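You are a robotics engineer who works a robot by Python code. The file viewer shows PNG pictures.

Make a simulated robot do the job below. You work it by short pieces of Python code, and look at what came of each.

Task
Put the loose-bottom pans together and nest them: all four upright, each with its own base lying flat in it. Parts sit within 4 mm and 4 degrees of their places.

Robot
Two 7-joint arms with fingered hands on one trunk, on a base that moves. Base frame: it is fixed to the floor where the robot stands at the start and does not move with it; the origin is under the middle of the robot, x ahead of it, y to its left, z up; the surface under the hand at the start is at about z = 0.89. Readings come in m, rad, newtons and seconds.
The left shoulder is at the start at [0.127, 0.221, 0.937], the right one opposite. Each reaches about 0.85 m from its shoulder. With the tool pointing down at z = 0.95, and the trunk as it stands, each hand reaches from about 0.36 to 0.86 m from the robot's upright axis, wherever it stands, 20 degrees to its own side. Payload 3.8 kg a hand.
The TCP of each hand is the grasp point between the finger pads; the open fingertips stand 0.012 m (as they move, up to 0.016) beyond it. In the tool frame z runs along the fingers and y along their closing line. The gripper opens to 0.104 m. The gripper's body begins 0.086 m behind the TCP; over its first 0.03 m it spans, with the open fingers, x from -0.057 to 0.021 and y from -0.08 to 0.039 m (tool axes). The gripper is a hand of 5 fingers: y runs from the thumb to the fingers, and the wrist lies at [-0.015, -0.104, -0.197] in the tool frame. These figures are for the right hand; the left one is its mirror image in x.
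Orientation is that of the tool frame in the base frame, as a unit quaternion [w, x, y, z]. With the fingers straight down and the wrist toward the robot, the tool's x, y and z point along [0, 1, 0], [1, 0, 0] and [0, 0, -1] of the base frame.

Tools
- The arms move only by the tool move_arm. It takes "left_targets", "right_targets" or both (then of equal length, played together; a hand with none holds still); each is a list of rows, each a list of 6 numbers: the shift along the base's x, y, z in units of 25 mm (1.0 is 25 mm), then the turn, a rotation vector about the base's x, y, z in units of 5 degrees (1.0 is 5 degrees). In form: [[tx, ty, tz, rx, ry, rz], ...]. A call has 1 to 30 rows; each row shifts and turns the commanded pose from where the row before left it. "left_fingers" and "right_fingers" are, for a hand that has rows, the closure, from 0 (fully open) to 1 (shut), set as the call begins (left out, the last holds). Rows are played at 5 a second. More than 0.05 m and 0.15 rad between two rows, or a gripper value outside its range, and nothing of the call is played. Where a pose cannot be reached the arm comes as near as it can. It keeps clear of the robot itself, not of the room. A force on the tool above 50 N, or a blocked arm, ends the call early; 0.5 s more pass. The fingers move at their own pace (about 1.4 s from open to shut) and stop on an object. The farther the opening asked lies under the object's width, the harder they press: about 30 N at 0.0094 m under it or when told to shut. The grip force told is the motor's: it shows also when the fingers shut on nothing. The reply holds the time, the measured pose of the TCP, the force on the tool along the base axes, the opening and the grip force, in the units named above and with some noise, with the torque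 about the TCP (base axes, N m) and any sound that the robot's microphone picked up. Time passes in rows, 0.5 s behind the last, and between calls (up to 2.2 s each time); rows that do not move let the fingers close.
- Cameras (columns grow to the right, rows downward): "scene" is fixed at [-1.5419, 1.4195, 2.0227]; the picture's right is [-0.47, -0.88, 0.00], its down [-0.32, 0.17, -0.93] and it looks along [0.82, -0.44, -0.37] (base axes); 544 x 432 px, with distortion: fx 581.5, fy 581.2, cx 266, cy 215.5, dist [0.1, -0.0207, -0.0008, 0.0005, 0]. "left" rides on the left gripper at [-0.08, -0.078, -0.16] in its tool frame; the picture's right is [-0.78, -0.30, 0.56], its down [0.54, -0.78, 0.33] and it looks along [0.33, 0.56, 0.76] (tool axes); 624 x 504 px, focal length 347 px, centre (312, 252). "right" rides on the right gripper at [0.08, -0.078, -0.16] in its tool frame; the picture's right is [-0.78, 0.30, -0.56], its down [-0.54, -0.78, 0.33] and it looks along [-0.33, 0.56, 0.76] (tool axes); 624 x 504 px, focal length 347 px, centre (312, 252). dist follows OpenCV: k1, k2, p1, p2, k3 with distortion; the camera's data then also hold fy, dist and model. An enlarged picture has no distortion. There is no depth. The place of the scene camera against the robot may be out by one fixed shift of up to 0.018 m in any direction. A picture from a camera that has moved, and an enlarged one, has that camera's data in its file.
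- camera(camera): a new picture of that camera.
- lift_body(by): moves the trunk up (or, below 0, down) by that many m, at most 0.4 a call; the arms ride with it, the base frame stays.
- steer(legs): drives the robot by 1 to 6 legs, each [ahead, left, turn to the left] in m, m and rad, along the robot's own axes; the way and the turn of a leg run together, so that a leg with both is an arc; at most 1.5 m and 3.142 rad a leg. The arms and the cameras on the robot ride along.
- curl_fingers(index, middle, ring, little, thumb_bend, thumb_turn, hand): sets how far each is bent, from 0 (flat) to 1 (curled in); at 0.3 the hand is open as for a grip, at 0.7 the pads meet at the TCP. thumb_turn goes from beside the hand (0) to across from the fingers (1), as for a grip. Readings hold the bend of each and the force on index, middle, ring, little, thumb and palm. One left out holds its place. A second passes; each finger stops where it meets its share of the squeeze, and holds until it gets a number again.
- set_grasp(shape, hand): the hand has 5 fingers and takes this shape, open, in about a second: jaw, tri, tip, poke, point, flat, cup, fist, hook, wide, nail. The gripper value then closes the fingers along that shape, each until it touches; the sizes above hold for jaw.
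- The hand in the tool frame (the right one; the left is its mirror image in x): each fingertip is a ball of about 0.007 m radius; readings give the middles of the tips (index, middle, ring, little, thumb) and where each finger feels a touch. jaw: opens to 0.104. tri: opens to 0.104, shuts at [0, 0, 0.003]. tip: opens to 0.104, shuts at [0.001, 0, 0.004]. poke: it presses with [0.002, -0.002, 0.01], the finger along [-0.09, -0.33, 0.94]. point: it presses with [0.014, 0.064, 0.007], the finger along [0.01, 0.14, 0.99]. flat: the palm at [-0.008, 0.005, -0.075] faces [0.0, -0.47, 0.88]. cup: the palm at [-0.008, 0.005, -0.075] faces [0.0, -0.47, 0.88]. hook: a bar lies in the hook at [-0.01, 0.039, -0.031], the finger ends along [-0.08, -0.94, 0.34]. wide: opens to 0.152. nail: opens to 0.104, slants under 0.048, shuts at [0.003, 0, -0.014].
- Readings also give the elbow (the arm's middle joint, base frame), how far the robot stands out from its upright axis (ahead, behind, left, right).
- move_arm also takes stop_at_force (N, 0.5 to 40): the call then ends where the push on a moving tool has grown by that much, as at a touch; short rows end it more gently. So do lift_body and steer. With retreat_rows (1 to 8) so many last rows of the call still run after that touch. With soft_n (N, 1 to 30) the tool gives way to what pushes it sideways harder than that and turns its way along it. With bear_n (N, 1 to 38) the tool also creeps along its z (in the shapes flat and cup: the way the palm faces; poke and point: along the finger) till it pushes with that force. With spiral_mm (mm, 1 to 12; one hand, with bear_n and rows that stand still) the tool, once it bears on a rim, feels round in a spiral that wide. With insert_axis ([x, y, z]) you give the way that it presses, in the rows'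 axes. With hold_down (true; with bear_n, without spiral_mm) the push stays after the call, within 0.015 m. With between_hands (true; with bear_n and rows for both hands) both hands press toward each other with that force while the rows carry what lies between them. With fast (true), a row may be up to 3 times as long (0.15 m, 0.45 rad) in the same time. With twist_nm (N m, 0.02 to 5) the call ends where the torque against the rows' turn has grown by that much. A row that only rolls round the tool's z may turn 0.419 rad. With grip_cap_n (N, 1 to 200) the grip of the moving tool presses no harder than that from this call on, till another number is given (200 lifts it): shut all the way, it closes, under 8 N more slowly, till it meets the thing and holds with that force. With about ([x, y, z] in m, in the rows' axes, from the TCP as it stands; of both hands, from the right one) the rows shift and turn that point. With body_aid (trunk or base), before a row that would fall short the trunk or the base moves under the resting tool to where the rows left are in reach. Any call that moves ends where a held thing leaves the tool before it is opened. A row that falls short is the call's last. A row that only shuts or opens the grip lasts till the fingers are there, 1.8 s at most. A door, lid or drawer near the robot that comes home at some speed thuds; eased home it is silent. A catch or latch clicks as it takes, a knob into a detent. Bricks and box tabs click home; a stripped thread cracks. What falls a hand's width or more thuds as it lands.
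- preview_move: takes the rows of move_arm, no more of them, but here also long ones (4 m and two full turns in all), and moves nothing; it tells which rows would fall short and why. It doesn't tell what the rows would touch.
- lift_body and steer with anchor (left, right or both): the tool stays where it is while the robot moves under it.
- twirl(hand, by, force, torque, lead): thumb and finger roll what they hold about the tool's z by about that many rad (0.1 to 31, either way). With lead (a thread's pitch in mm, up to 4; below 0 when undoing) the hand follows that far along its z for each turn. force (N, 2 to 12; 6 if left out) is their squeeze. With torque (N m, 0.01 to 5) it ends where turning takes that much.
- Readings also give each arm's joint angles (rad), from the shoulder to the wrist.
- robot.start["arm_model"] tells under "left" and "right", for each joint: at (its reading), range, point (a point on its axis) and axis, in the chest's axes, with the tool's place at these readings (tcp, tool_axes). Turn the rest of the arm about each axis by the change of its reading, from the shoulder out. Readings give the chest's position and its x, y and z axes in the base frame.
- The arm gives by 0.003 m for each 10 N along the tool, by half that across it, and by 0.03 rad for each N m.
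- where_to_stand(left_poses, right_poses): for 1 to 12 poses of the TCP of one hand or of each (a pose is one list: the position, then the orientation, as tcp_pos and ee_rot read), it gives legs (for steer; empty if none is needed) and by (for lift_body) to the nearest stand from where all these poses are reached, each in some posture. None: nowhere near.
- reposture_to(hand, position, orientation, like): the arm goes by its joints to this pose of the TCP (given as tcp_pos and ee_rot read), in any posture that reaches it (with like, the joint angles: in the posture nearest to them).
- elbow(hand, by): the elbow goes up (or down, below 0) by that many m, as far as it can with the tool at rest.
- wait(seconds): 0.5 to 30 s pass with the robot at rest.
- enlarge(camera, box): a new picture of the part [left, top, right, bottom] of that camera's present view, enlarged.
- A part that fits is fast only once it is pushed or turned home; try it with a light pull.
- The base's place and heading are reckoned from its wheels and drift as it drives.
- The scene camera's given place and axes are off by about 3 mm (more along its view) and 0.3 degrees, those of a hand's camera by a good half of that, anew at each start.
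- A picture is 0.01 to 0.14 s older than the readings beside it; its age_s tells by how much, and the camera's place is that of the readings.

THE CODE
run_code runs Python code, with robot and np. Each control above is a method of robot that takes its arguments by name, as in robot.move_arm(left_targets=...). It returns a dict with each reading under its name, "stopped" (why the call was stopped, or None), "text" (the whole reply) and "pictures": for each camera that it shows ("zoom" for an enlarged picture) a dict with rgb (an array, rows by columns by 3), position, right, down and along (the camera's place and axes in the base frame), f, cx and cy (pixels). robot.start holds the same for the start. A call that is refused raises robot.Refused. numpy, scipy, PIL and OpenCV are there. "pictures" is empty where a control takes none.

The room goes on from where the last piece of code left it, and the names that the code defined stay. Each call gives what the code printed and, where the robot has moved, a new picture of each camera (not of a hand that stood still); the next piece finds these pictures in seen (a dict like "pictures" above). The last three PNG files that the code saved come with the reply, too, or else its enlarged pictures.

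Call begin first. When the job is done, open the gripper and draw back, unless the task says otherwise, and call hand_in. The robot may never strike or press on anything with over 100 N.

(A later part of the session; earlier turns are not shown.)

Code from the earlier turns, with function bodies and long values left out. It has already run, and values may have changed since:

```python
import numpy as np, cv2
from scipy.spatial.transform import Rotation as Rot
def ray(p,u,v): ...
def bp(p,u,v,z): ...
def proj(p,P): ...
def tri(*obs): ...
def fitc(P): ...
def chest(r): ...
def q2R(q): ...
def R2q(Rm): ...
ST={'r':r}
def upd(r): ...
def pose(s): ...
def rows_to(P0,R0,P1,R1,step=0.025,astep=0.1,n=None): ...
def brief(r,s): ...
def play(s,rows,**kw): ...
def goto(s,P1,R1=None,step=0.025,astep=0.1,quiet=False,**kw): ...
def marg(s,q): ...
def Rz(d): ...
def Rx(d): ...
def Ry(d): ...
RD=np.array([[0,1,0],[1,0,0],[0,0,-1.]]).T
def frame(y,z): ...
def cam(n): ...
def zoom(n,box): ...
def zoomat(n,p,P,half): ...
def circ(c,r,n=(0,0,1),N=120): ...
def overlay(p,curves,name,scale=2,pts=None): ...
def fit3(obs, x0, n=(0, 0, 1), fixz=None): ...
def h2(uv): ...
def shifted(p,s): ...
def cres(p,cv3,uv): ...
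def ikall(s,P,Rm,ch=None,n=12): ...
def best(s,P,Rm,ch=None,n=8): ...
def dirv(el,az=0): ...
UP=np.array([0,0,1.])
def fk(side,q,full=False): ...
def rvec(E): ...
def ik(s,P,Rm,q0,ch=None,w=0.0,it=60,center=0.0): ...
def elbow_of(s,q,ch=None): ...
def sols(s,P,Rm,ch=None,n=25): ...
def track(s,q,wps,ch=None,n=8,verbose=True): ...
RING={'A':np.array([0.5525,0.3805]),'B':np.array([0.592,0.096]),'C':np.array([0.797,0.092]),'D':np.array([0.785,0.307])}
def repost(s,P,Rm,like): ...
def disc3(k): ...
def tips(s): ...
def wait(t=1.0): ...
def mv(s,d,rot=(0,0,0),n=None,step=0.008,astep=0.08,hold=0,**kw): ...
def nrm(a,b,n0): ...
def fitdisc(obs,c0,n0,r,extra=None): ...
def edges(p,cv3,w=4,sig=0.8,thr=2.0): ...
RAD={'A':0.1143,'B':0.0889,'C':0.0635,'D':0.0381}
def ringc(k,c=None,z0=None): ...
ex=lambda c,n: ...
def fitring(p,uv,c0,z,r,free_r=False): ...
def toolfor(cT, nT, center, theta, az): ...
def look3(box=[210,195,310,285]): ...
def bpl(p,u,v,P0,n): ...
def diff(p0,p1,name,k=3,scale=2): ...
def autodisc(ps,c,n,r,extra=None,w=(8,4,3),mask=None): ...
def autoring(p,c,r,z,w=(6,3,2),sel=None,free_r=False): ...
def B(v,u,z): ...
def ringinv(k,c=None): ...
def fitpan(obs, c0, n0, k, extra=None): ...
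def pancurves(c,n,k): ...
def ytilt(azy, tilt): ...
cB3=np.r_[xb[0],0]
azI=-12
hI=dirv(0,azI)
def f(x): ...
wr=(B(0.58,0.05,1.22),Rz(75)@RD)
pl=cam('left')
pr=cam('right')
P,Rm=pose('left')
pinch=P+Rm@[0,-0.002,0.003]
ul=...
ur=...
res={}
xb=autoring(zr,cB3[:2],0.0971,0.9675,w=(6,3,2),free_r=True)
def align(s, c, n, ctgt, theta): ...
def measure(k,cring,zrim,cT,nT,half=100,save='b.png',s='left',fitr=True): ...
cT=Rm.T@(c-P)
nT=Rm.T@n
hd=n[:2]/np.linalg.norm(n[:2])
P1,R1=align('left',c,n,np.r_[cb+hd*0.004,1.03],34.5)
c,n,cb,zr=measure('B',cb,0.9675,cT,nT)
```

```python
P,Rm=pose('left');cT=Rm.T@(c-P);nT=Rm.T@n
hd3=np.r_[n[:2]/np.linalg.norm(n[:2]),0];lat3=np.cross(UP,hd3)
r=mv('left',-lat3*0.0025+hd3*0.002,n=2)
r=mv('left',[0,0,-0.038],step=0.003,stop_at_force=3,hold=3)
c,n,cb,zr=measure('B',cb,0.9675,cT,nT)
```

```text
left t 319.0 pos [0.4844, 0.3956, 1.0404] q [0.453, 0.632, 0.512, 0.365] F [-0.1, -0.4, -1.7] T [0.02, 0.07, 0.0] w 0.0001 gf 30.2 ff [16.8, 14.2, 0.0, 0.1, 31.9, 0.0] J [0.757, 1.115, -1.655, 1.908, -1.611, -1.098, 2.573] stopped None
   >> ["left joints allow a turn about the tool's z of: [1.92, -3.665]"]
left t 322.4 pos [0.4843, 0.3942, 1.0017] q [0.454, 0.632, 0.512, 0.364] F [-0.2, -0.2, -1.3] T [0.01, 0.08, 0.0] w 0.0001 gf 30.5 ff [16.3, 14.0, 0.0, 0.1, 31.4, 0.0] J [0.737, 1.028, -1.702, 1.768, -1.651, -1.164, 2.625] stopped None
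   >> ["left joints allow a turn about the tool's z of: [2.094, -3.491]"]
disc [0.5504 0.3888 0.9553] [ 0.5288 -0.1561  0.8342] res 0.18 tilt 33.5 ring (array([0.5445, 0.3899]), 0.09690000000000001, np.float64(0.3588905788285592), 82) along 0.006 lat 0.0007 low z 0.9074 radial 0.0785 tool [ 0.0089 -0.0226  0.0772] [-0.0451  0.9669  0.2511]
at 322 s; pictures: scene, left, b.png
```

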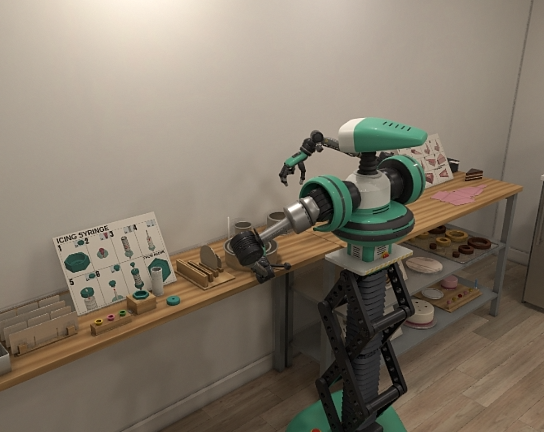

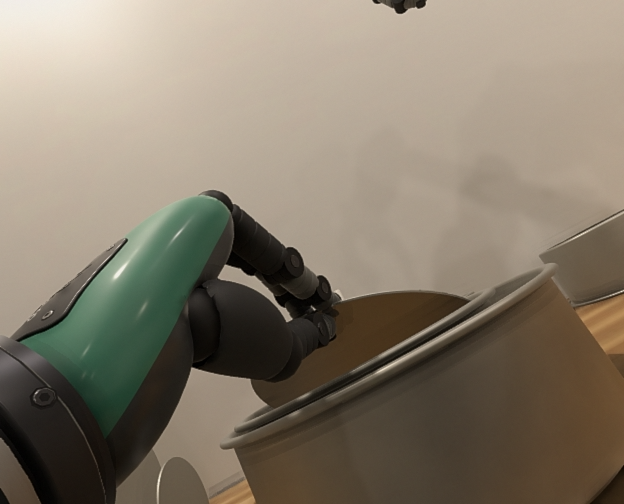

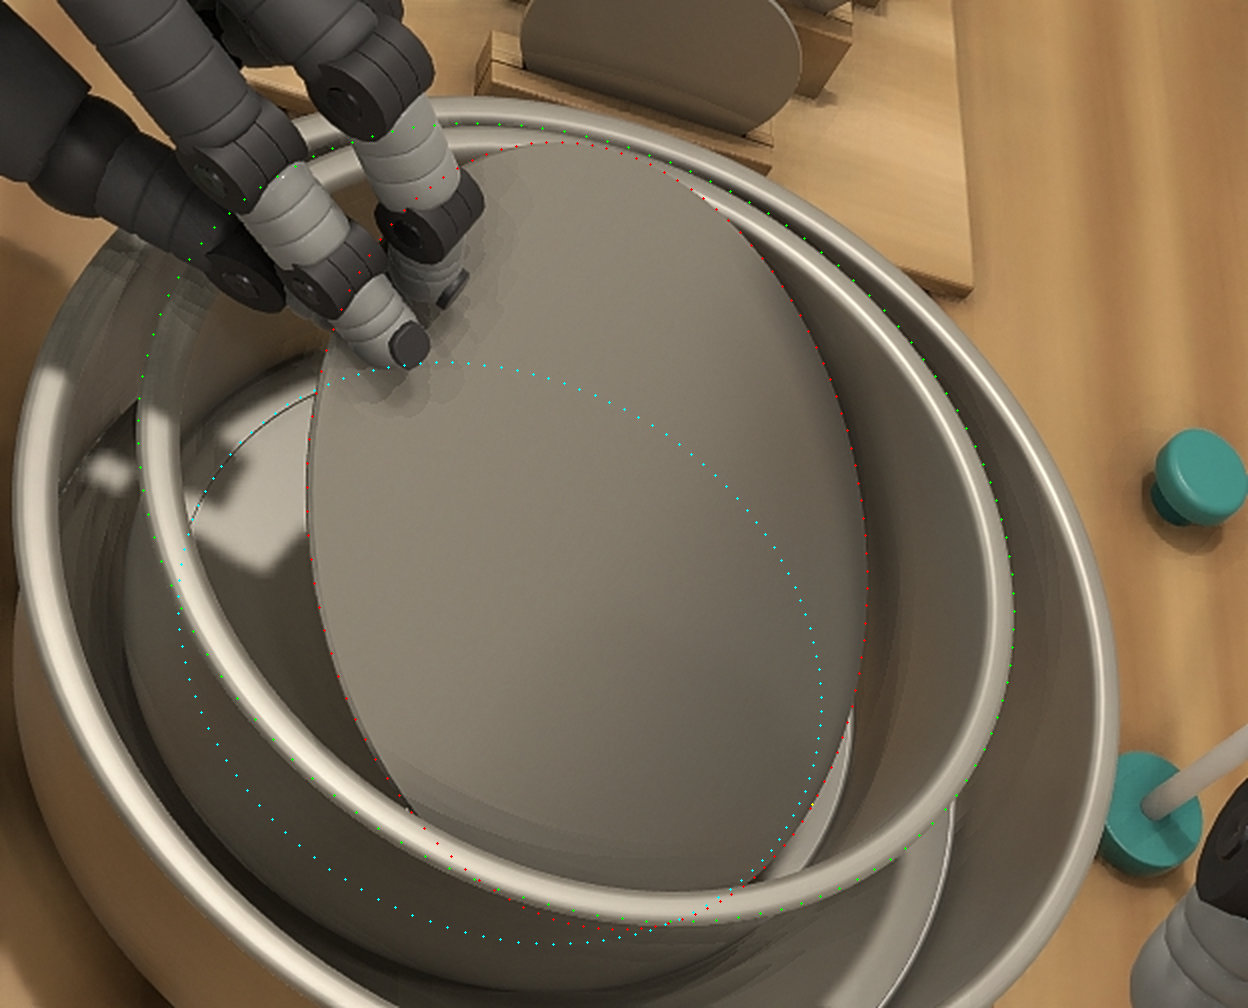

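```python
P,Rm=pose('left');cT=Rm.T@(c-P);nT=Rm.T@n
r=mv('left',hd3*0.006,n=4,hold=1)
r=mv('left',hd3*0.001+[0,0,-0.011],step=0.0015,stop_at_force=2.5)
c,n,cb,zr=measure('B',cb+hd3[:2]*0.002,0.9675,cT,nT)
```

```text
left t 323.5 pos [0.4896, 0.3933, 1.0028] q [0.453, 0.632, 0.513, 0.364] F [-0.3, -0.1, -0.6] T [0.02, 0.12, 0.01] w 0.0001 gf 30.2 ff [16.2, 14.2, 0.1, 0.0, 31.5, 0.1] J [0.742, 1.016, -1.696, 1.759, -1.646, -1.155, 2.623] stopped None
   >> ["left joints allow a turn about the tool's z of: [2.094, -3.491]"]
left t 325.5 pos [0.4903, 0.3938, 0.9902] q [0.454, 0.632, 0.512, 0.364] F [-1.0, 0.6, 0.0] T [-0.02, 0.1, -0.01] w 0.0001 gf 30.5 ff [16.2, 14.2, 0.0, 0.0, 31.2, 0.0] J [0.728, 0.988, -1.7, 1.71, -1.66, -1.171, 2.644] stopped None
   >> ["left joints allow a turn about the tool's z of: [2.269, -3.665]"]
disc [0.5565 0.3877 0.943 ] [ 0.5248 -0.1569  0.8366] res 0.12 tilt 33.2 ring (array([0.5463, 0.3898]), 0.09690000000000001, np.float64(0.2549428547811211), 93) along 0.0104 lat 0.0009 low z 0.8953 radial 0.0832 tool [ 0.0082 -0.0233  0.0777] [-0.0467  0.9679  0.2468]
at 326 s; pictures: scene, left, b.png
```

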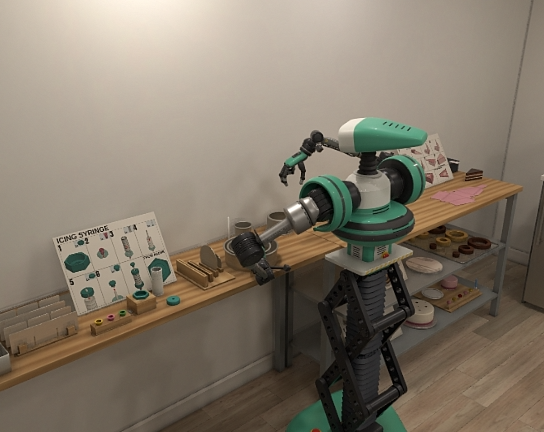

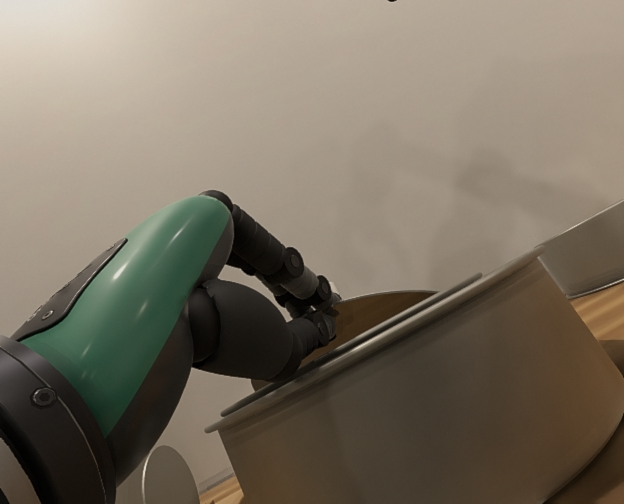

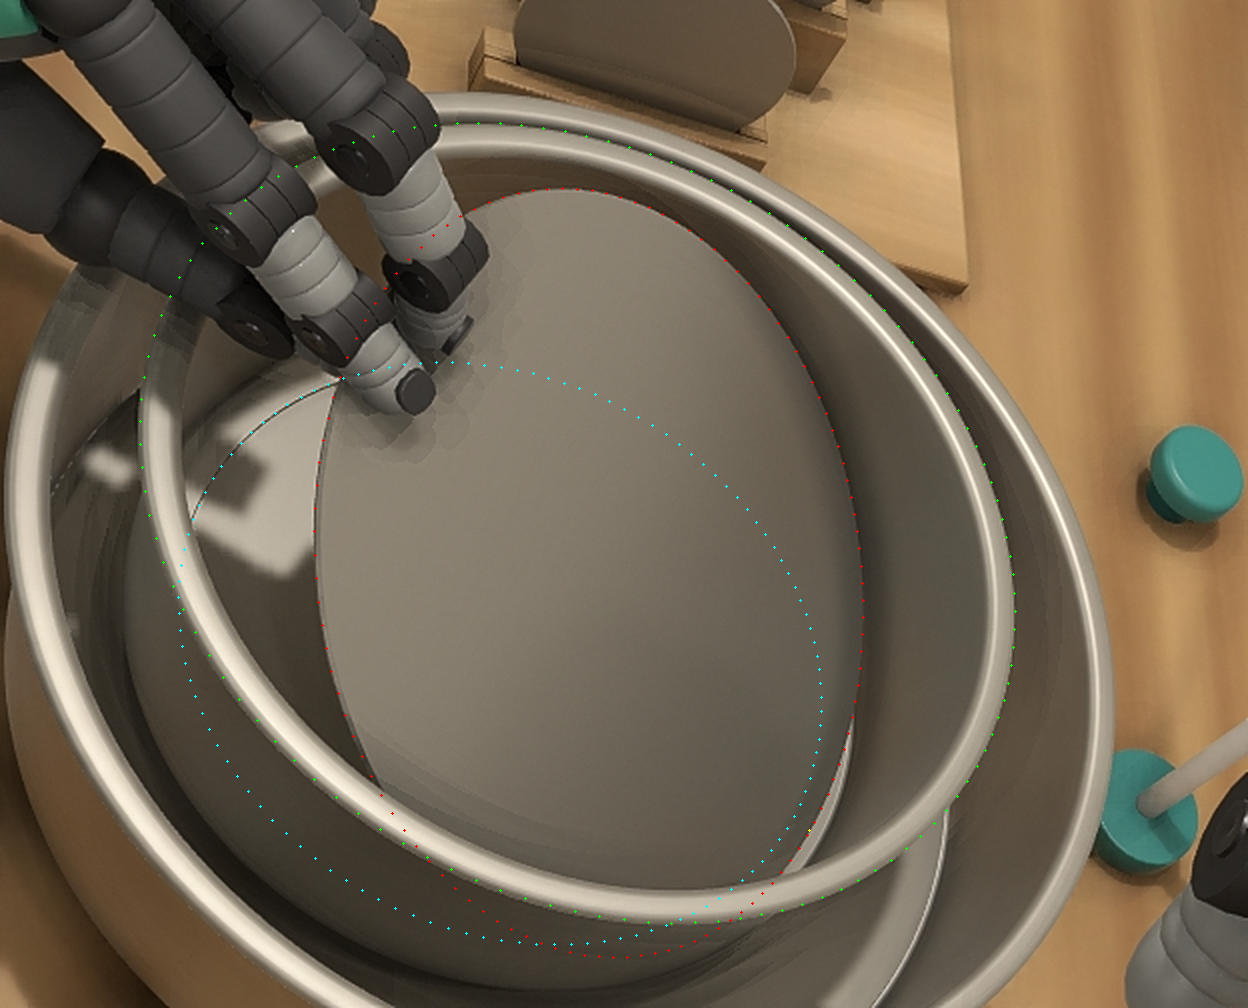

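```python
r=mv('left',hd3*0.002,rot=lat3*14,n=10,hold=2,stop_at_force=5)
r=mv('left',-hd3*0.002+[0,0,-0.008],rot=lat3*9,n=8,hold=3,stop_at_force=5)
print(r['left_fingertips'])
P,Rm=pose('left')
c,n,cb,zr=measure('B',cb,0.9675,Rm.T@(c-P-[0,0,0.004]),Rm.T@(Rot.from_rotvec(-lat3*np.radians(3.5)).as_matrix()@n))
```

```text
left t 328.1 pos [0.4929, 0.392, 0.9911] q [0.374, 0.683, 0.549, 0.304] F [-0.7, -0.3, 0.6] T [-0.02, -0.06, -0.01] w 0.0001 gf 30.0 ff [16.2, 12.9, 0.0, 0.0, 29.4, 0.0] J [0.785, 1.105, -1.669, 1.902, -1.431, -0.894, 2.47] stopped None
   >> ["left joints allow a turn about the tool's z of: [1.745, -3.665]"]
left t 330.5 pos [0.4896, 0.3945, 0.9839] q [0.315, 0.712, 0.571, 0.261] F [-0.9, -0.2, 0.8] T [-0.04, -0.1, 0.01] w 0.0001 gf 29.5 ff [17.0, 13.1, 0.0, 0.0, 30.1, 0.0] J [0.822, 1.152, -1.649, 1.979, -1.218, -0.738, 2.311] stopped None
   >> ["left joints allow a turn about the tool's z of: [1.571, -3.491]"]
[[-0.0097, 0.0024, 0.0043], [0.0091, 0.0027, 0.0018], [0.0249, -0.0043, -0.0655], [0.037, -0.0053, -0.072], [0.0002, -0.0082, 0.0028]]
disc [0.5563 0.385  0.9409] [ 0.4874 -0.168   0.8569] res 0.14 tilt 31.0 ring (array([0.5473, 0.3896]), 0.09690000000000001, np.float64(0.1434127910715035), 79) along 0.01 lat -0.0014 low z 0.896 radial 0.0845 tool [0.0044 0.0125 0.0788] [-0.0506  0.9808 -0.1885]
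at 331 s; pictures: scene, left, b.png
```

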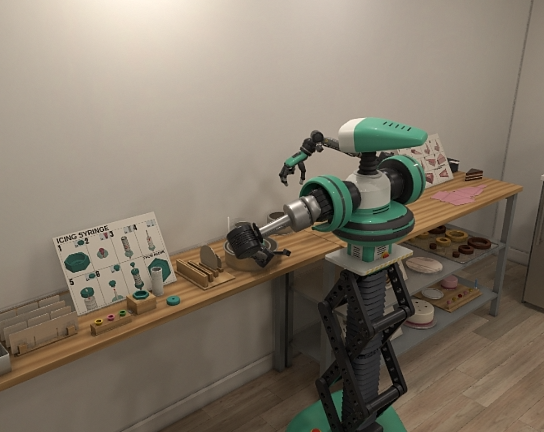

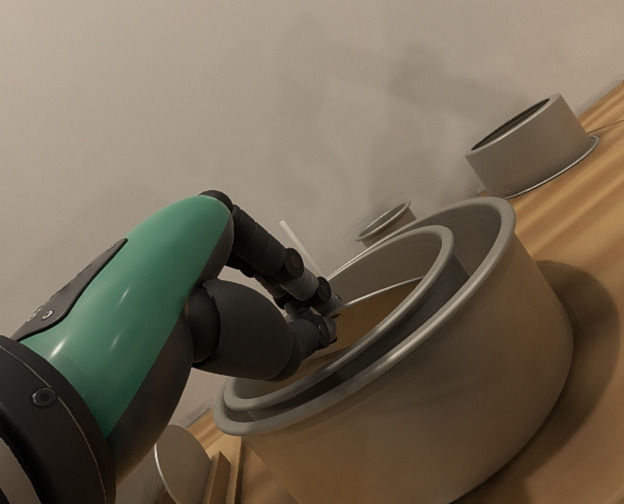

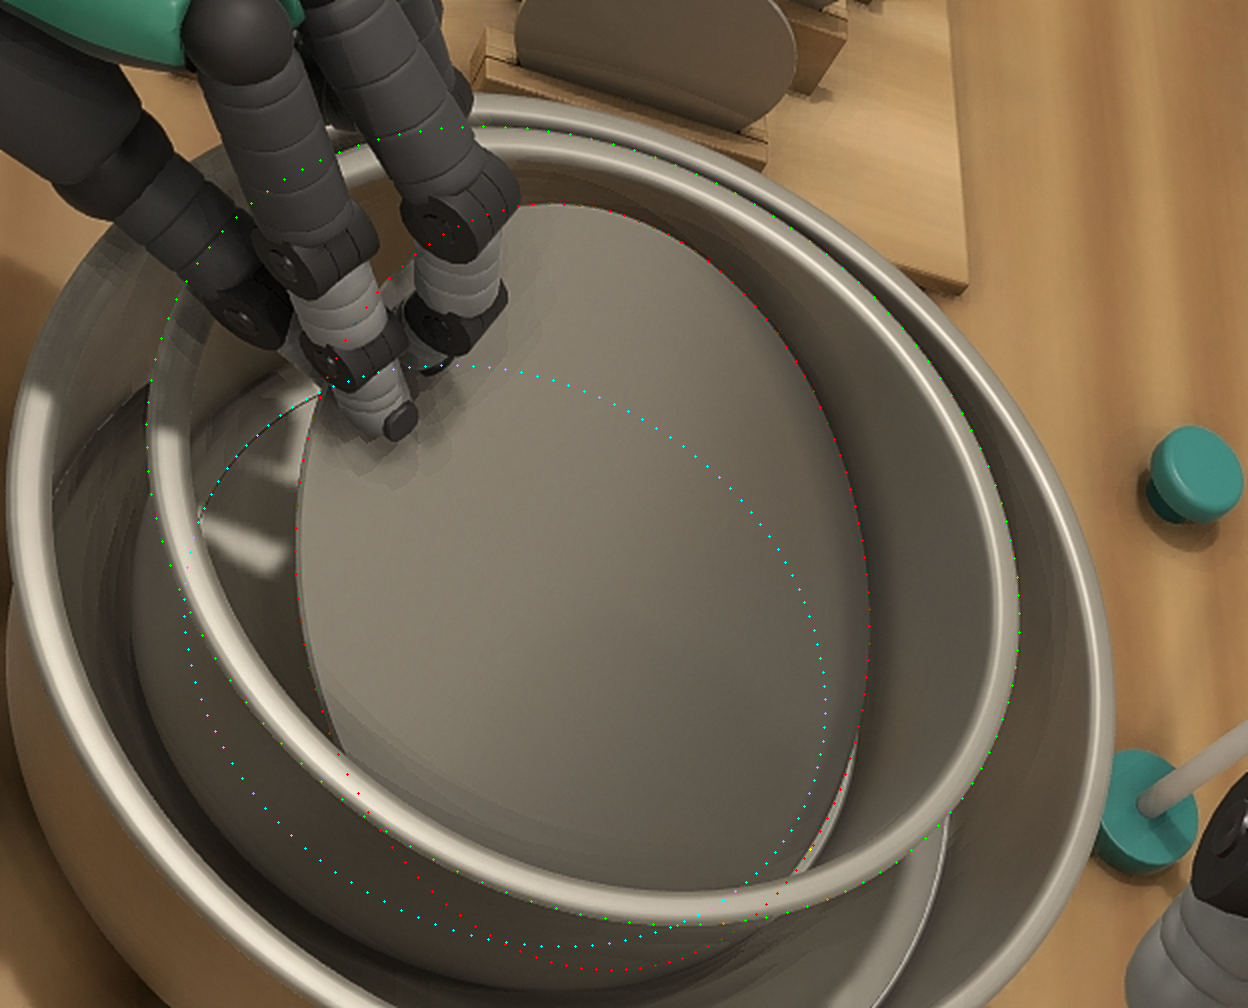

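```python
r=upd(robot.curl_fingers(index=0.5,middle=0.5,hand='left'));brief(r,'left')
r=mv('left',-hd3*0.024+[0,0,0.008],n=14,hold=2)
r=mv('left',-hd3*0.02+[0,0,0.06],step=0.012)
pr=cam('right');zr=zoomat('right',pr,np.r_[cb,0.9675],100)
xb=autoring(zr,cb,0.0969,0.9675);xa=autoring(zr,RING['A'],0.1224,0.9635);print(xa,xb)
overlay(zr,[circ(np.r_[xb[0],0.897],0.087),circ(np.r_[xb[0],0.9675],0.0969),circ(np.r_[xa[0],0.9635],0.1224)],'b.png')
```

```text
left t 331.8 pos [0.49, 0.3949, 0.9834] q [0.315, 0.713, 0.57, 0.26] F [-0.8, -0.7, -0.2] T [-0.02, -0.01, -0.01] w 0.0248 gf 0.4 ff [0.0, 0.0, 0.1, 0.0, 0.7, 0.0] J [0.824, 1.152, -1.649, 1.979, -1.213, -0.737, 2.307] stopped None
left t 335.3 pos [0.4672, 0.3982, 0.9916] q [0.315, 0.713, 0.57, 0.26] F [0.5, -0.5, 0.0] T [0.0, 0.03, -0.01] w 0.0269 gf 0.1 ff [0.1, 0.1, 0.0, 0.0, 0.0, 0.0] J [0.801, 1.229, -1.655, 2.061, -1.239, -0.754, 2.309] stopped None
   >> ["left joints allow a turn about the tool's z of: [1.222, -3.316]"]
left t 336.9 pos [0.4473, 0.4036, 1.0513] q [0.315, 0.713, 0.57, 0.26] F [0.2, 0.8, 0.4] T [-0.02, -0.03, -0.02] w 0.0269 gf 0.1 ff [0.0, 0.0, 0.0, 0.0, 0.0, 0.0] J [0.836, 1.403, -1.6, 2.271, -1.122, -0.7, 2.218] stopped None
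   >> ["left joints allow a turn about the tool's z of: [0.698, -2.618]"]
(array([0.5533, 0.3772]), 0.1224, np.float64(0.13261157589831715), 65) (array([0.5481, 0.3898]), 0.0969, np.float64(0.13064089184245478), 100)
at 337 s; pictures: scene, left, b.png
```

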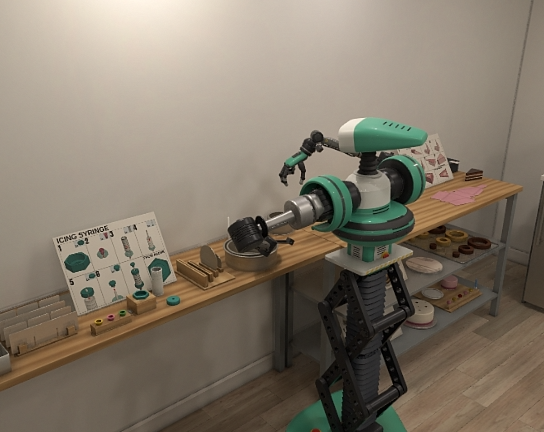

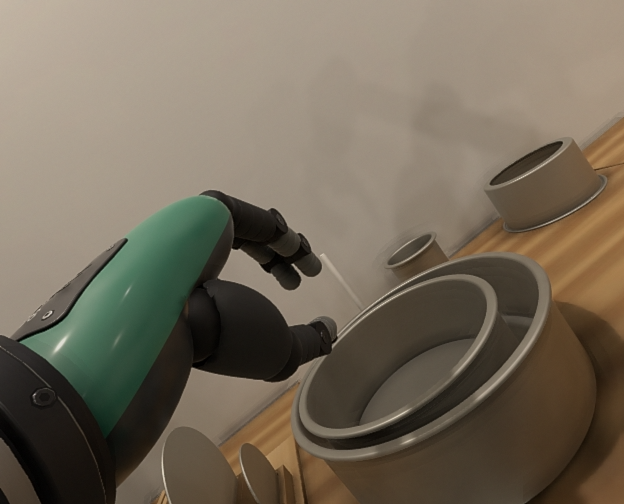

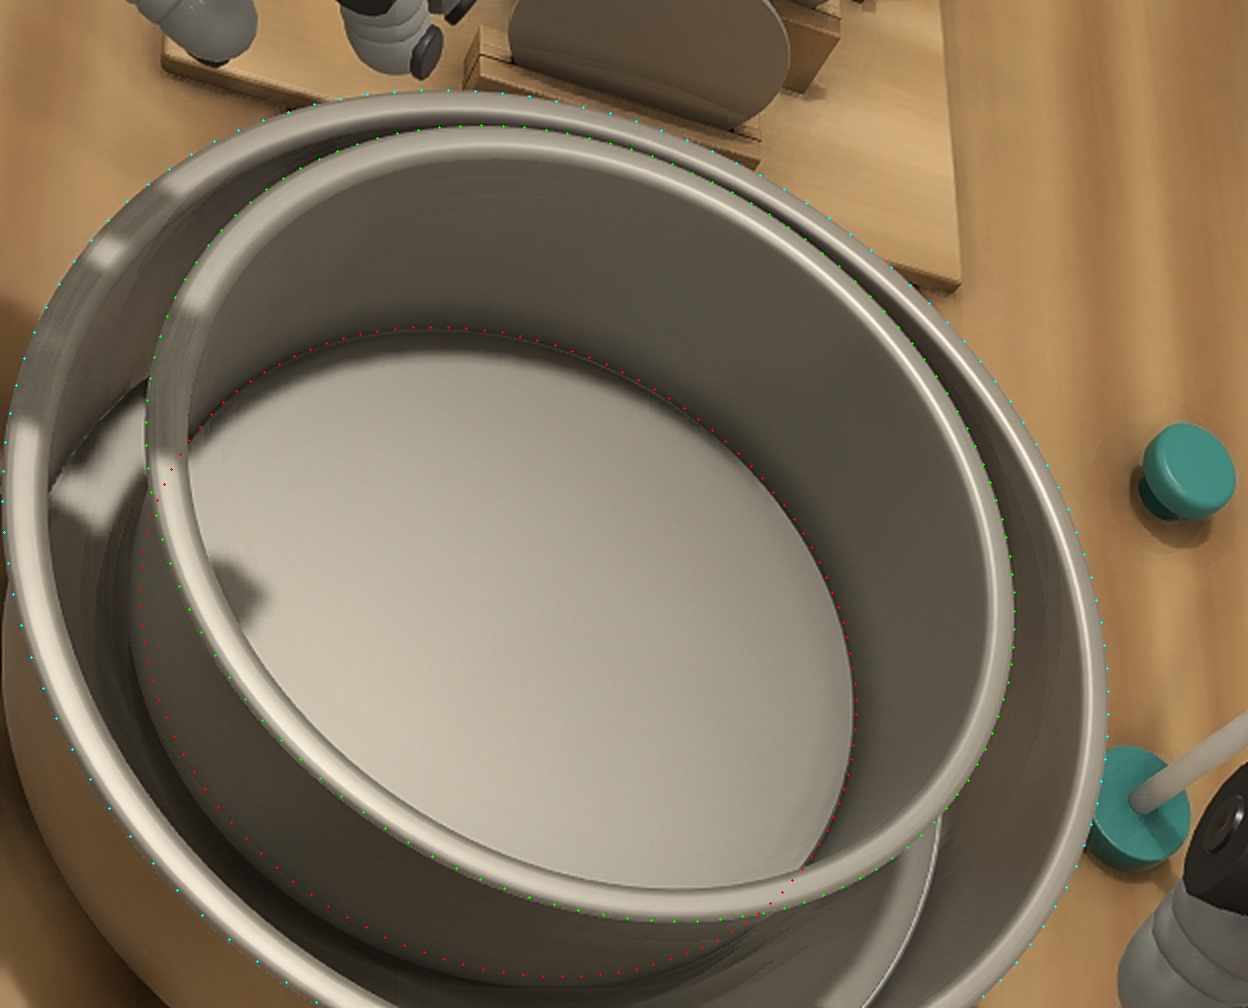

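```python
RING['A']=xa[0];RING['B']=xb[0]
dv=np.r_[xa[0]-xb[0],0];dist=np.linalg.norm(dv);hp=dv/dist;azp=np.degrees(np.arctan2(hp[1],hp[0]));print(dist,azp)
Rp=ytilt(azp,35);P0=np.r_[xb[0],0.958]+hp*0.068
track('left',np.array(ST['r']['left_joint angles']),[(P0+[0,0,0.08],Rp),(P0,Rp)])
r=upd(robot.set_grasp(shape='tri',hand='left'))
r=goto('left',P0+[0,0,0.08],Rp,f=0.9,astep=0.08)
r=goto('left',P0,Rp,step=0.01,stop_at_force=4);print(r['left_fingertips'])
r=mv('left',hp*0.016,step=0.002,stop_at_force=6)
def rings(ks,half=110,save='b.png',camn='right',w=(8,3,2)):
    p=cam(camn);z=zoomat(camn,p,np.r_[RING['A'],0.96],half);out={};cv=[]
    for k in ks:
        zz=0.9635+0.004*'ABCD'.index(k);x=autoring(z,RING[k],RAD[k]+0.008,zz,w=w);out[k]=x[0];cv.append(circ(np.r_[x[0],zz],RAD[k]+0.008))
        print(k,x[0],'res',round(x[2],2),x[3],'off mm',np.round((x[0]-out[ks[0]])*1000,1))
    if save:overlay(z,cv,save)
    return out,z
RING['B']=xb[0]+hp*0.005
o,zr=rings('AB')
```

```text
0.013702688957133556 -67.27270824001083
    [ 1.87  0.67 -2.54  1.82 -1.57 -0.48  2.97] marg 0.03 err 0.0911 jump 1.03 elb [0.2282 0.5798 1.3701]
    [ 1.68  0.59 -2.54  1.64 -1.64 -0.58  2.97] marg 0.03 err 0.0905 jump 0.03 elb [0.2485 0.5642 1.3238]
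left t 342.7 pos [0.5755, 0.3269, 1.0377] q [0.297, 0.934, 0.188, 0.058] F [-0.6, -0.6, 0.4] T [0.0, 0.0, 0.01] w 0.0094 gf 0.1 ff [0.0, 0.0, 0.1, 0.0, 0.0, 0.0] J [0.712, 0.55, -0.654, 1.255, -1.161, 1.089, 1.805] stopped None
   >> ["left joints allow a turn about the tool's z of: [6.283, -0.698]"]
   err mm [ 1.1783 -0.2086 -0.3   ] deg [-0.2966  0.0827 -0.0261]
left t 346.5 pos [0.5736, 0.3276, 0.9598] q [0.296, 0.935, 0.188, 0.062] F [-0.1, 0.7, 1.0] T [-0.07, -0.01, 0.03] w 0.0095 gf 0.0 ff [0.0, 2.0, 0.1, 0.1, 0.0, 0.1] J [0.668, 0.457, -0.665, 1.04, -1.138, 1.098, 1.576] stopped None
   >> ["left joints allow a turn about the tool's z of: [0.698, -0.698]"]
   err mm [-0.7217  0.4914  1.8   ] deg [-0.0694 -0.3174  0.0942]
[[-0.0092, 0.012, 0.0041], [0.0088, 0.0106, 0.0033], [0.0253, -0.0079, -0.0555], [0.0371, -0.0077, -0.0615], [0.0001, -0.0131, 0.0032]]
left t 348.4 pos [0.5793, 0.3127, 0.9574] q [0.295, 0.935, 0.187, 0.062] F [-1.7, 0.1, 0.4] T [0.01, -0.02, -0.01] w 0.0093 gf 0.0 ff [0.0, 1.0, 0.1, 0.1, 0.0, 0.0] J [0.684, 0.426, -0.682, 1.023, -1.15, 1.079, 1.583] stopped None
   >> ["left joints allow a turn about the tool's z of: [0.698, -0.698]"]
Traceback (most recent call last):
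  File "code74", line 17, in <module>
    RING['B']=xb[0]+hp*0.005
              ~~~~~^~~~~~~~~
ValueError: operands could not be broadcast together with shapes (2,) (3,)
at 348 s; pictures: scene, left
```

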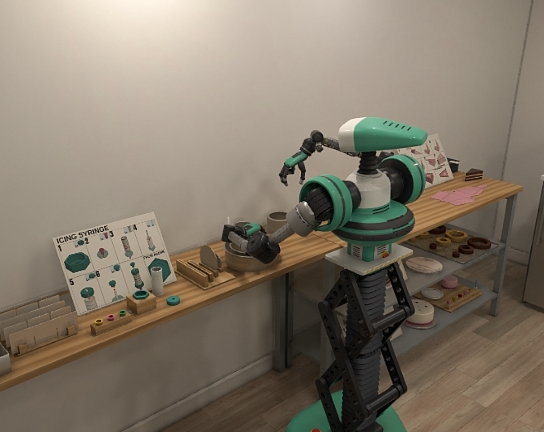

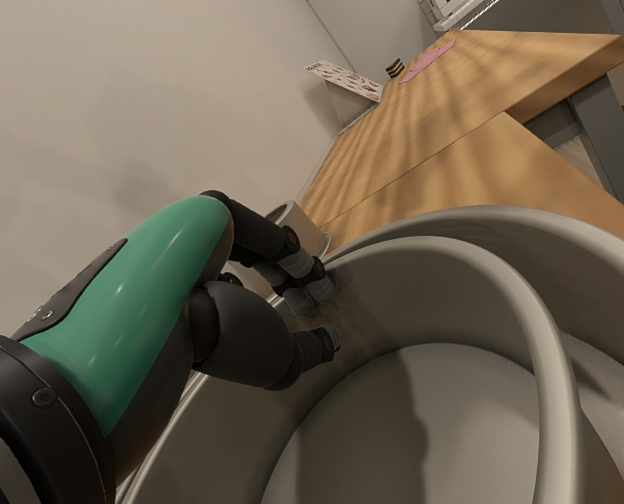

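```python
r=mv('left',-hp*0.008,n=3)
def rings(ks,half=110,save='b.png',camn='right',w=(8,3,2)):
    p=cam(camn);z=zoomat(camn,p,np.r_[RING['A'],0.96],half);out={};cv=[]
    for k in ks:
        zz=0.9635+0.004*'ABCD'.index(k);x=autoring(z,RING[k],RAD[k]+0.008,zz,w=w);out[k]=x[0];cv.append(circ(np.r_[x[0],zz],RAD[k]+0.008))
        print(k,x[0],'res',round(x[2],2),x[3],'off mm',np.round((x[0]-out[ks[0]])*1000,1))
    if save:overlay(z,cv,save)
    return out,z
RING['B']=xb[0]+hp[:2]*0.015
o,zr=rings('AB')
```

```text
left t 349.3 pos [0.5772, 0.3193, 0.9578] q [0.295, 0.935, 0.187, 0.062] F [-0.7, -0.4, -0.6] T [-0.02, 0.01, -0.01] w 0.0092 gf 0.1 ff [0.1, 0.1, 0.0, 0.0, 0.0, 0.0] J [0.679, 0.44, -0.677, 1.028, -1.143, 1.087, 1.58] stopped None
   >> ["left joints allow a turn about the tool's z of: [0.698, -0.698]"]
A [0.554  0.3768] res 0.27 75 off mm [0. 0.]
B [0.5559 0.374 ] res 0.27 95 off mm [ 1.9 -2.8]
at 349 s; pictures: scene, left, b.png
```

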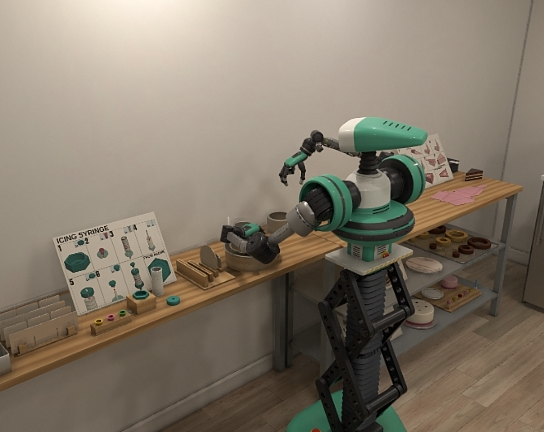

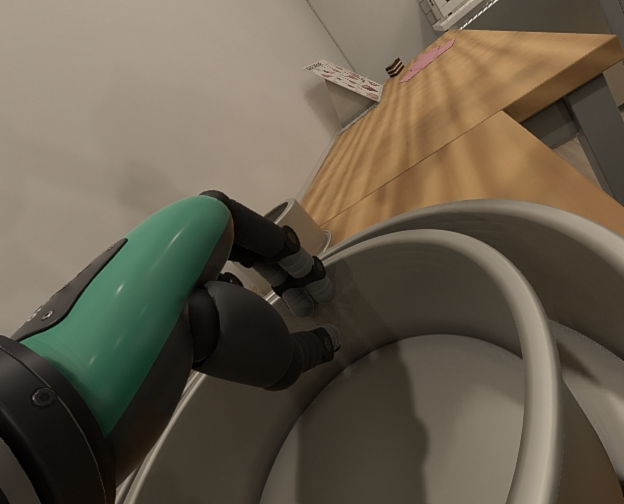

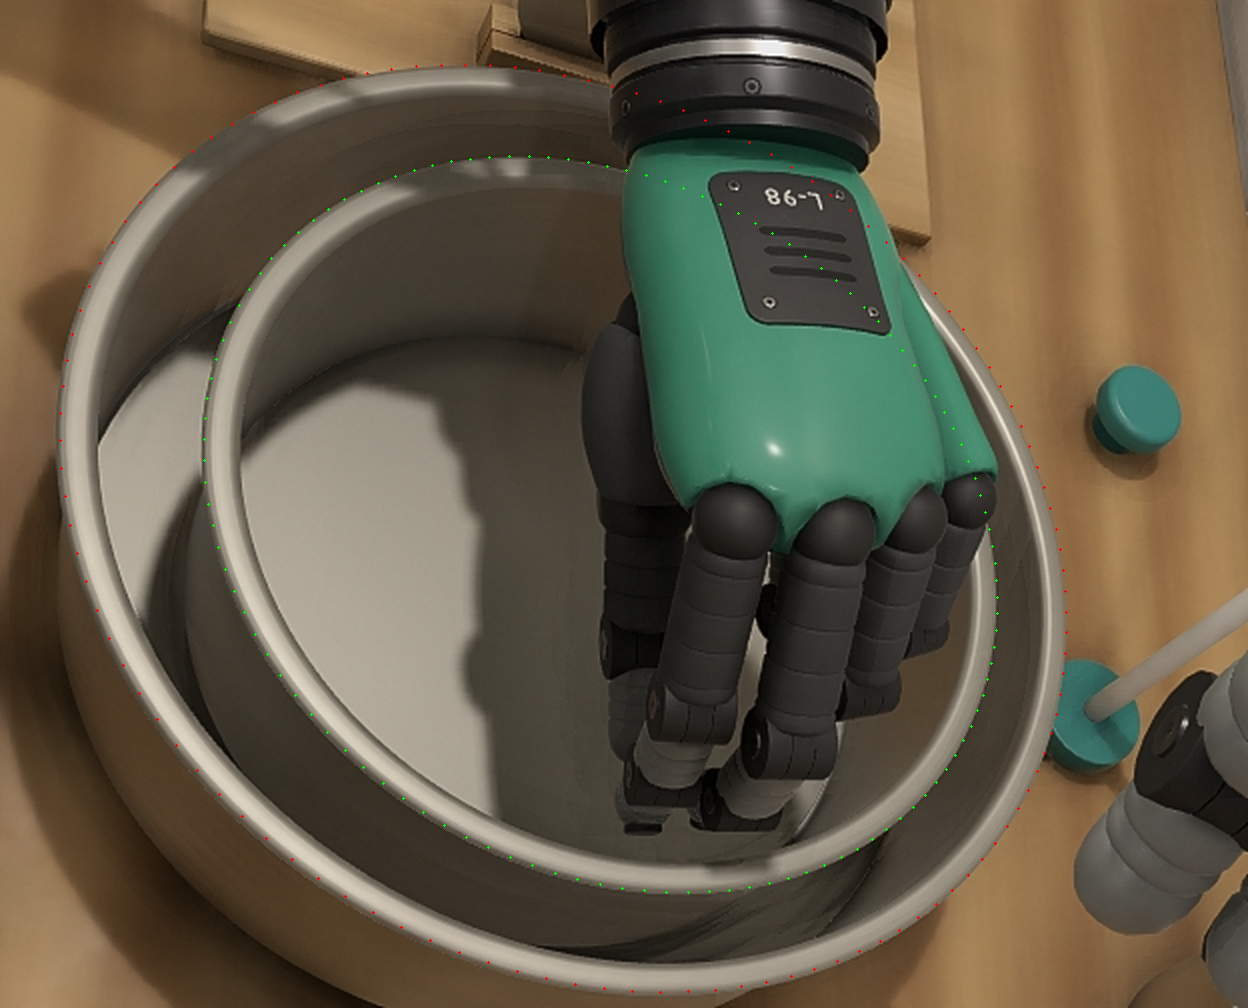

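```python
RING.update(o)
r=mv('left',-hp*0.02+[0,0,0.09],step=0.015)
r=upd(robot.set_grasp(shape='point',hand='left'));print(r['left_fingertips'],r['left_bend'])
Rpt=ytilt(-30,-4)
def tipto(s,X,Rm,**kw):
    t=np.array(ST['r'][s+'_fingertips'][0]);return goto(s,np.array(X)-Rm@t,Rm,**kw)
t=np.array(r['left_fingertips'][0])
dv=np.r_[RING['A']-RING['B'],0];dist=np.linalg.norm(dv);hp=dv/dist
X0=np.r_[RING['B'],0.960]+hp*(0.0889-0.007-0.008)
print(track('left',np.array(ST['r']['left_joint angles']),[(X0+[0,0,0.06]-Rpt@t,Rpt),(X0-Rpt@t,Rpt)]))
r=tipto('left',X0+[0,0,0.06],Rpt,astep=0.08)
pr=cam('right');zr=zoomat('right',pr,X0+[0,0,0.05],110);overlay(zr,[tips('left')],'b.png')
```

```text
left t 351.1 pos [0.5689, 0.3382, 1.0491] q [0.294, 0.935, 0.188, 0.063] F [-0.4, 0.1, 0.1] T [0.01, 0.01, -0.01] w 0.0092 gf 0.0 ff [0.0, 0.0, 0.0, 0.0, 0.1, 0.1] J [0.705, 0.586, -0.637, 1.295, -1.159, 1.098, 1.827] stopped None
   >> ["left joints allow a turn about the tool's z of: [5.236, -0.698]"]
[[-0.0142, 0.0668, -0.0022], [0.0106, -0.0067, -0.055], [0.025, -0.0096, -0.0604], [0.0375, -0.0111, -0.0611], [-0.0182, 0.0325, -0.027]] [0.26, 0.99, 0.98, 0.96, 1.0, 0.62]
    [ 0.56  1.08 -0.64  1.88 -1.88  1.1   2.97] marg 0.03 err 0.0 jump 0.23 elb [0.0785 0.6328 1.2068]
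    [ 0.38  0.94 -0.52  1.8  -2.01  1.07  2.88] marg 0.04 err 0.0 jump 0.02 elb [0.0719 0.6097 1.1632]
(array([ 0.3762,  0.9445, -0.5233,  1.8043, -2.0088,  1.0714,  2.8757]), np.float64(0.031350942612092966))
left t 355.6 pos [0.4638, 0.4831, 1.0224] q [-0.028, 0.864, 0.502, -0.016] F [0.0, 0.3, 0.0] T [-0.03, -0.02, 0.0] w 0.0 gf 0.1 ff [0.0, 0.0, 0.1, 0.0, 0.0, 0.0] J [0.693, 1.154, -0.815, 1.885, -1.822, 1.012, 2.995] stopped None
   >> ["left joints allow a turn about the tool's z of: [6.109, 0.0]"]
   err mm [-0.5839  1.7773 -0.0651] deg [-0.1278 -0.2762  0.3138]
at 356 s; pictures: scene, left, b.png
```

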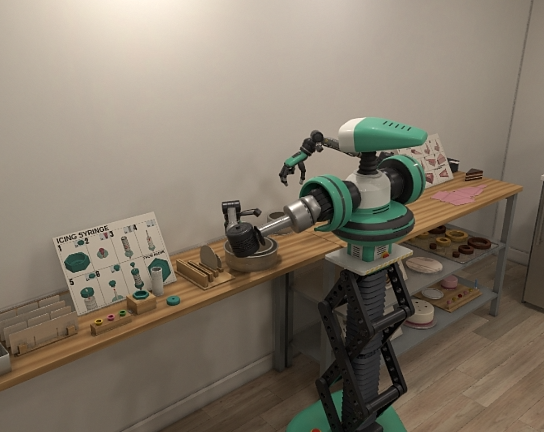

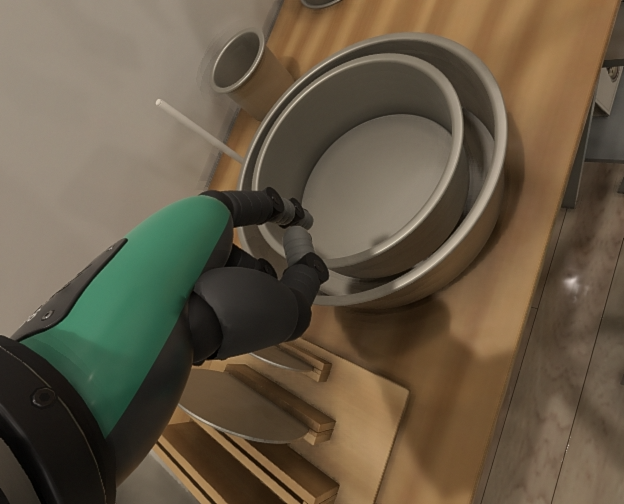

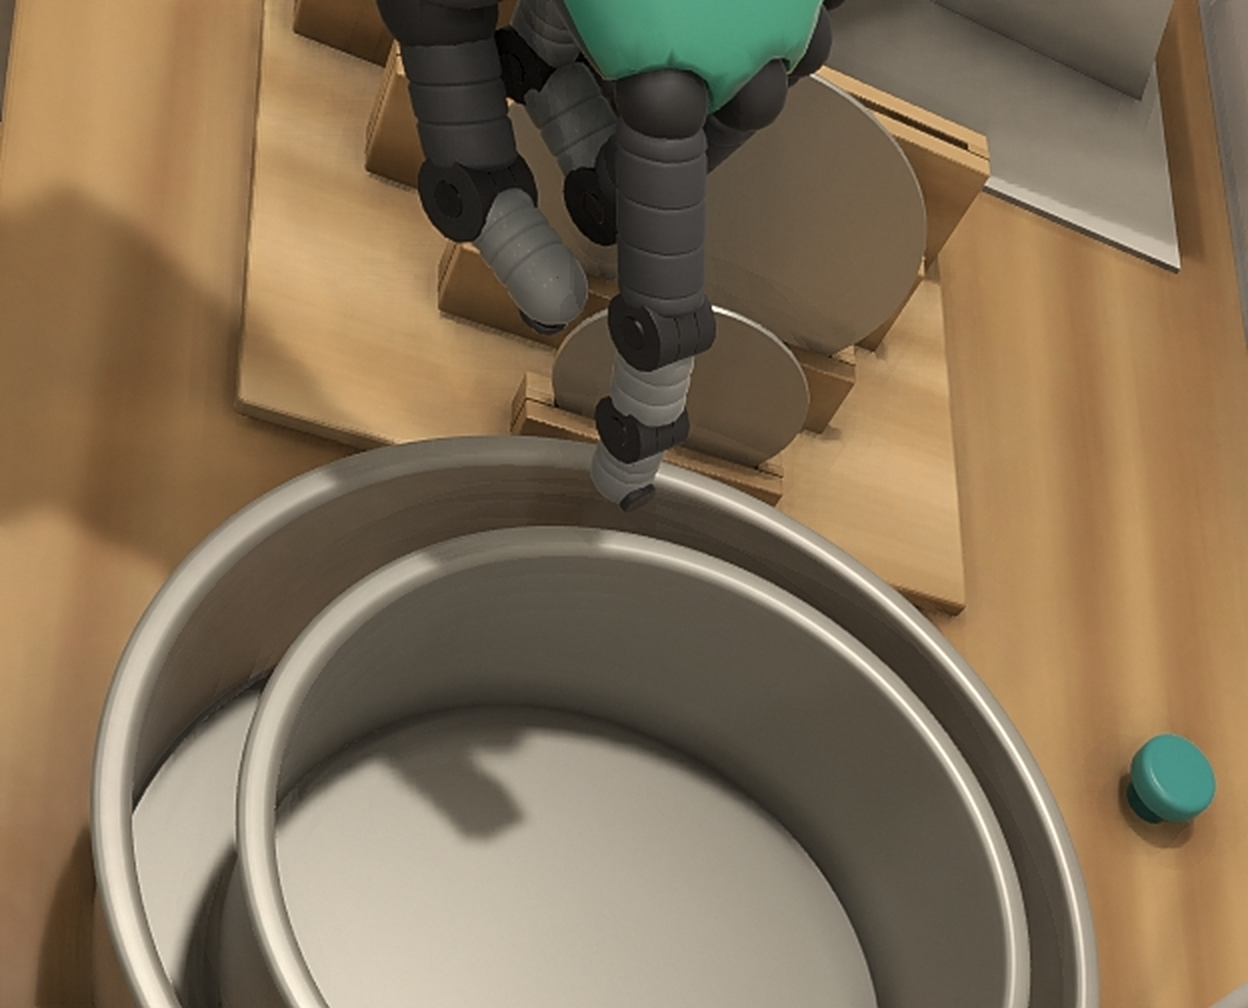

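```python
o1,_=rings('AB',camn='left',half=160,save='a.png');o2,_=rings('AB',save=None)
r=tipto('left',X0,Rpt,step=0.008,stop_at_force=4)
for i in range(12):
    r=play('left',[list(hp*0.001/0.025)+[0,0,0]]+[[0]*6])
    print(i,tips('left')[0],r['left_finger forces'][0])
    if r['left_finger forces'][0]>0.5: break
o1,_=rings('AB',camn='left',half=190,save='b.png');o2,_=rings('AB',save=None)
```

```text
A [0.5495 0.3777] res 0.13 27 off mm [0. 0.]
B [0.5591 0.377 ] res 0.18 61 off mm [ 9.6 -0.6]
A [0.5541 0.3764] res 0.19 89 off mm [0. 0.]
B [0.5557 0.3736] res 0.1 99 off mm [ 1.6 -2.8]
left t 358.5 pos [0.4676, 0.4799, 0.9651] q [-0.032, 0.866, 0.498, -0.019] F [-0.4, -0.8, 0.4] T [0.0, 0.02, -0.01] w 0.0 gf 0.1 ff [0.1, 0.0, 0.0, 0.0, 0.1, 0.0] J [0.632, 1.08, -0.864, 1.794, -1.892, 0.927, 2.95] stopped None
   >> ["left joints allow a turn about the tool's z of: [6.109, 0.0]"]
   err mm [0.3565 0.4593 1.0695] deg [ 0.0823  0.2604 -0.1951]
0 [0.5154 0.436  0.9603] 0.0
1 [0.5158 0.4358 0.9593] 0.0
2 [0.515  0.4369 0.9596] 0.0
3 [0.515  0.4369 0.9595] 0.0
4 [0.5135 0.4384 0.9588] 0.0
5 [0.5133 0.44   0.9603] 0.0
6 [0.5128 0.4397 0.9601] 0.0
7 [0.512  0.4414 0.959 ] 0.0
8 [0.5113 0.4416 0.9592] 0.0
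9 [0.5111 0.4434 0.9603] 0.3
10 [0.5105 0.442  0.9599] 0.8
A [0.5526 0.3773] res 0.14 35 off mm [0. 0.]
B [0.554  0.3743] res 0.18 41 off mm [ 1.4 -3. ]
A [0.5541 0.3767] res 0.24 83 off mm [0. 0.]
B [0.5559 0.374 ] res 0.28 110 off mm [ 1.7 -2.7]
at 365 s; pictures: scene, left, a.png, b.png
```

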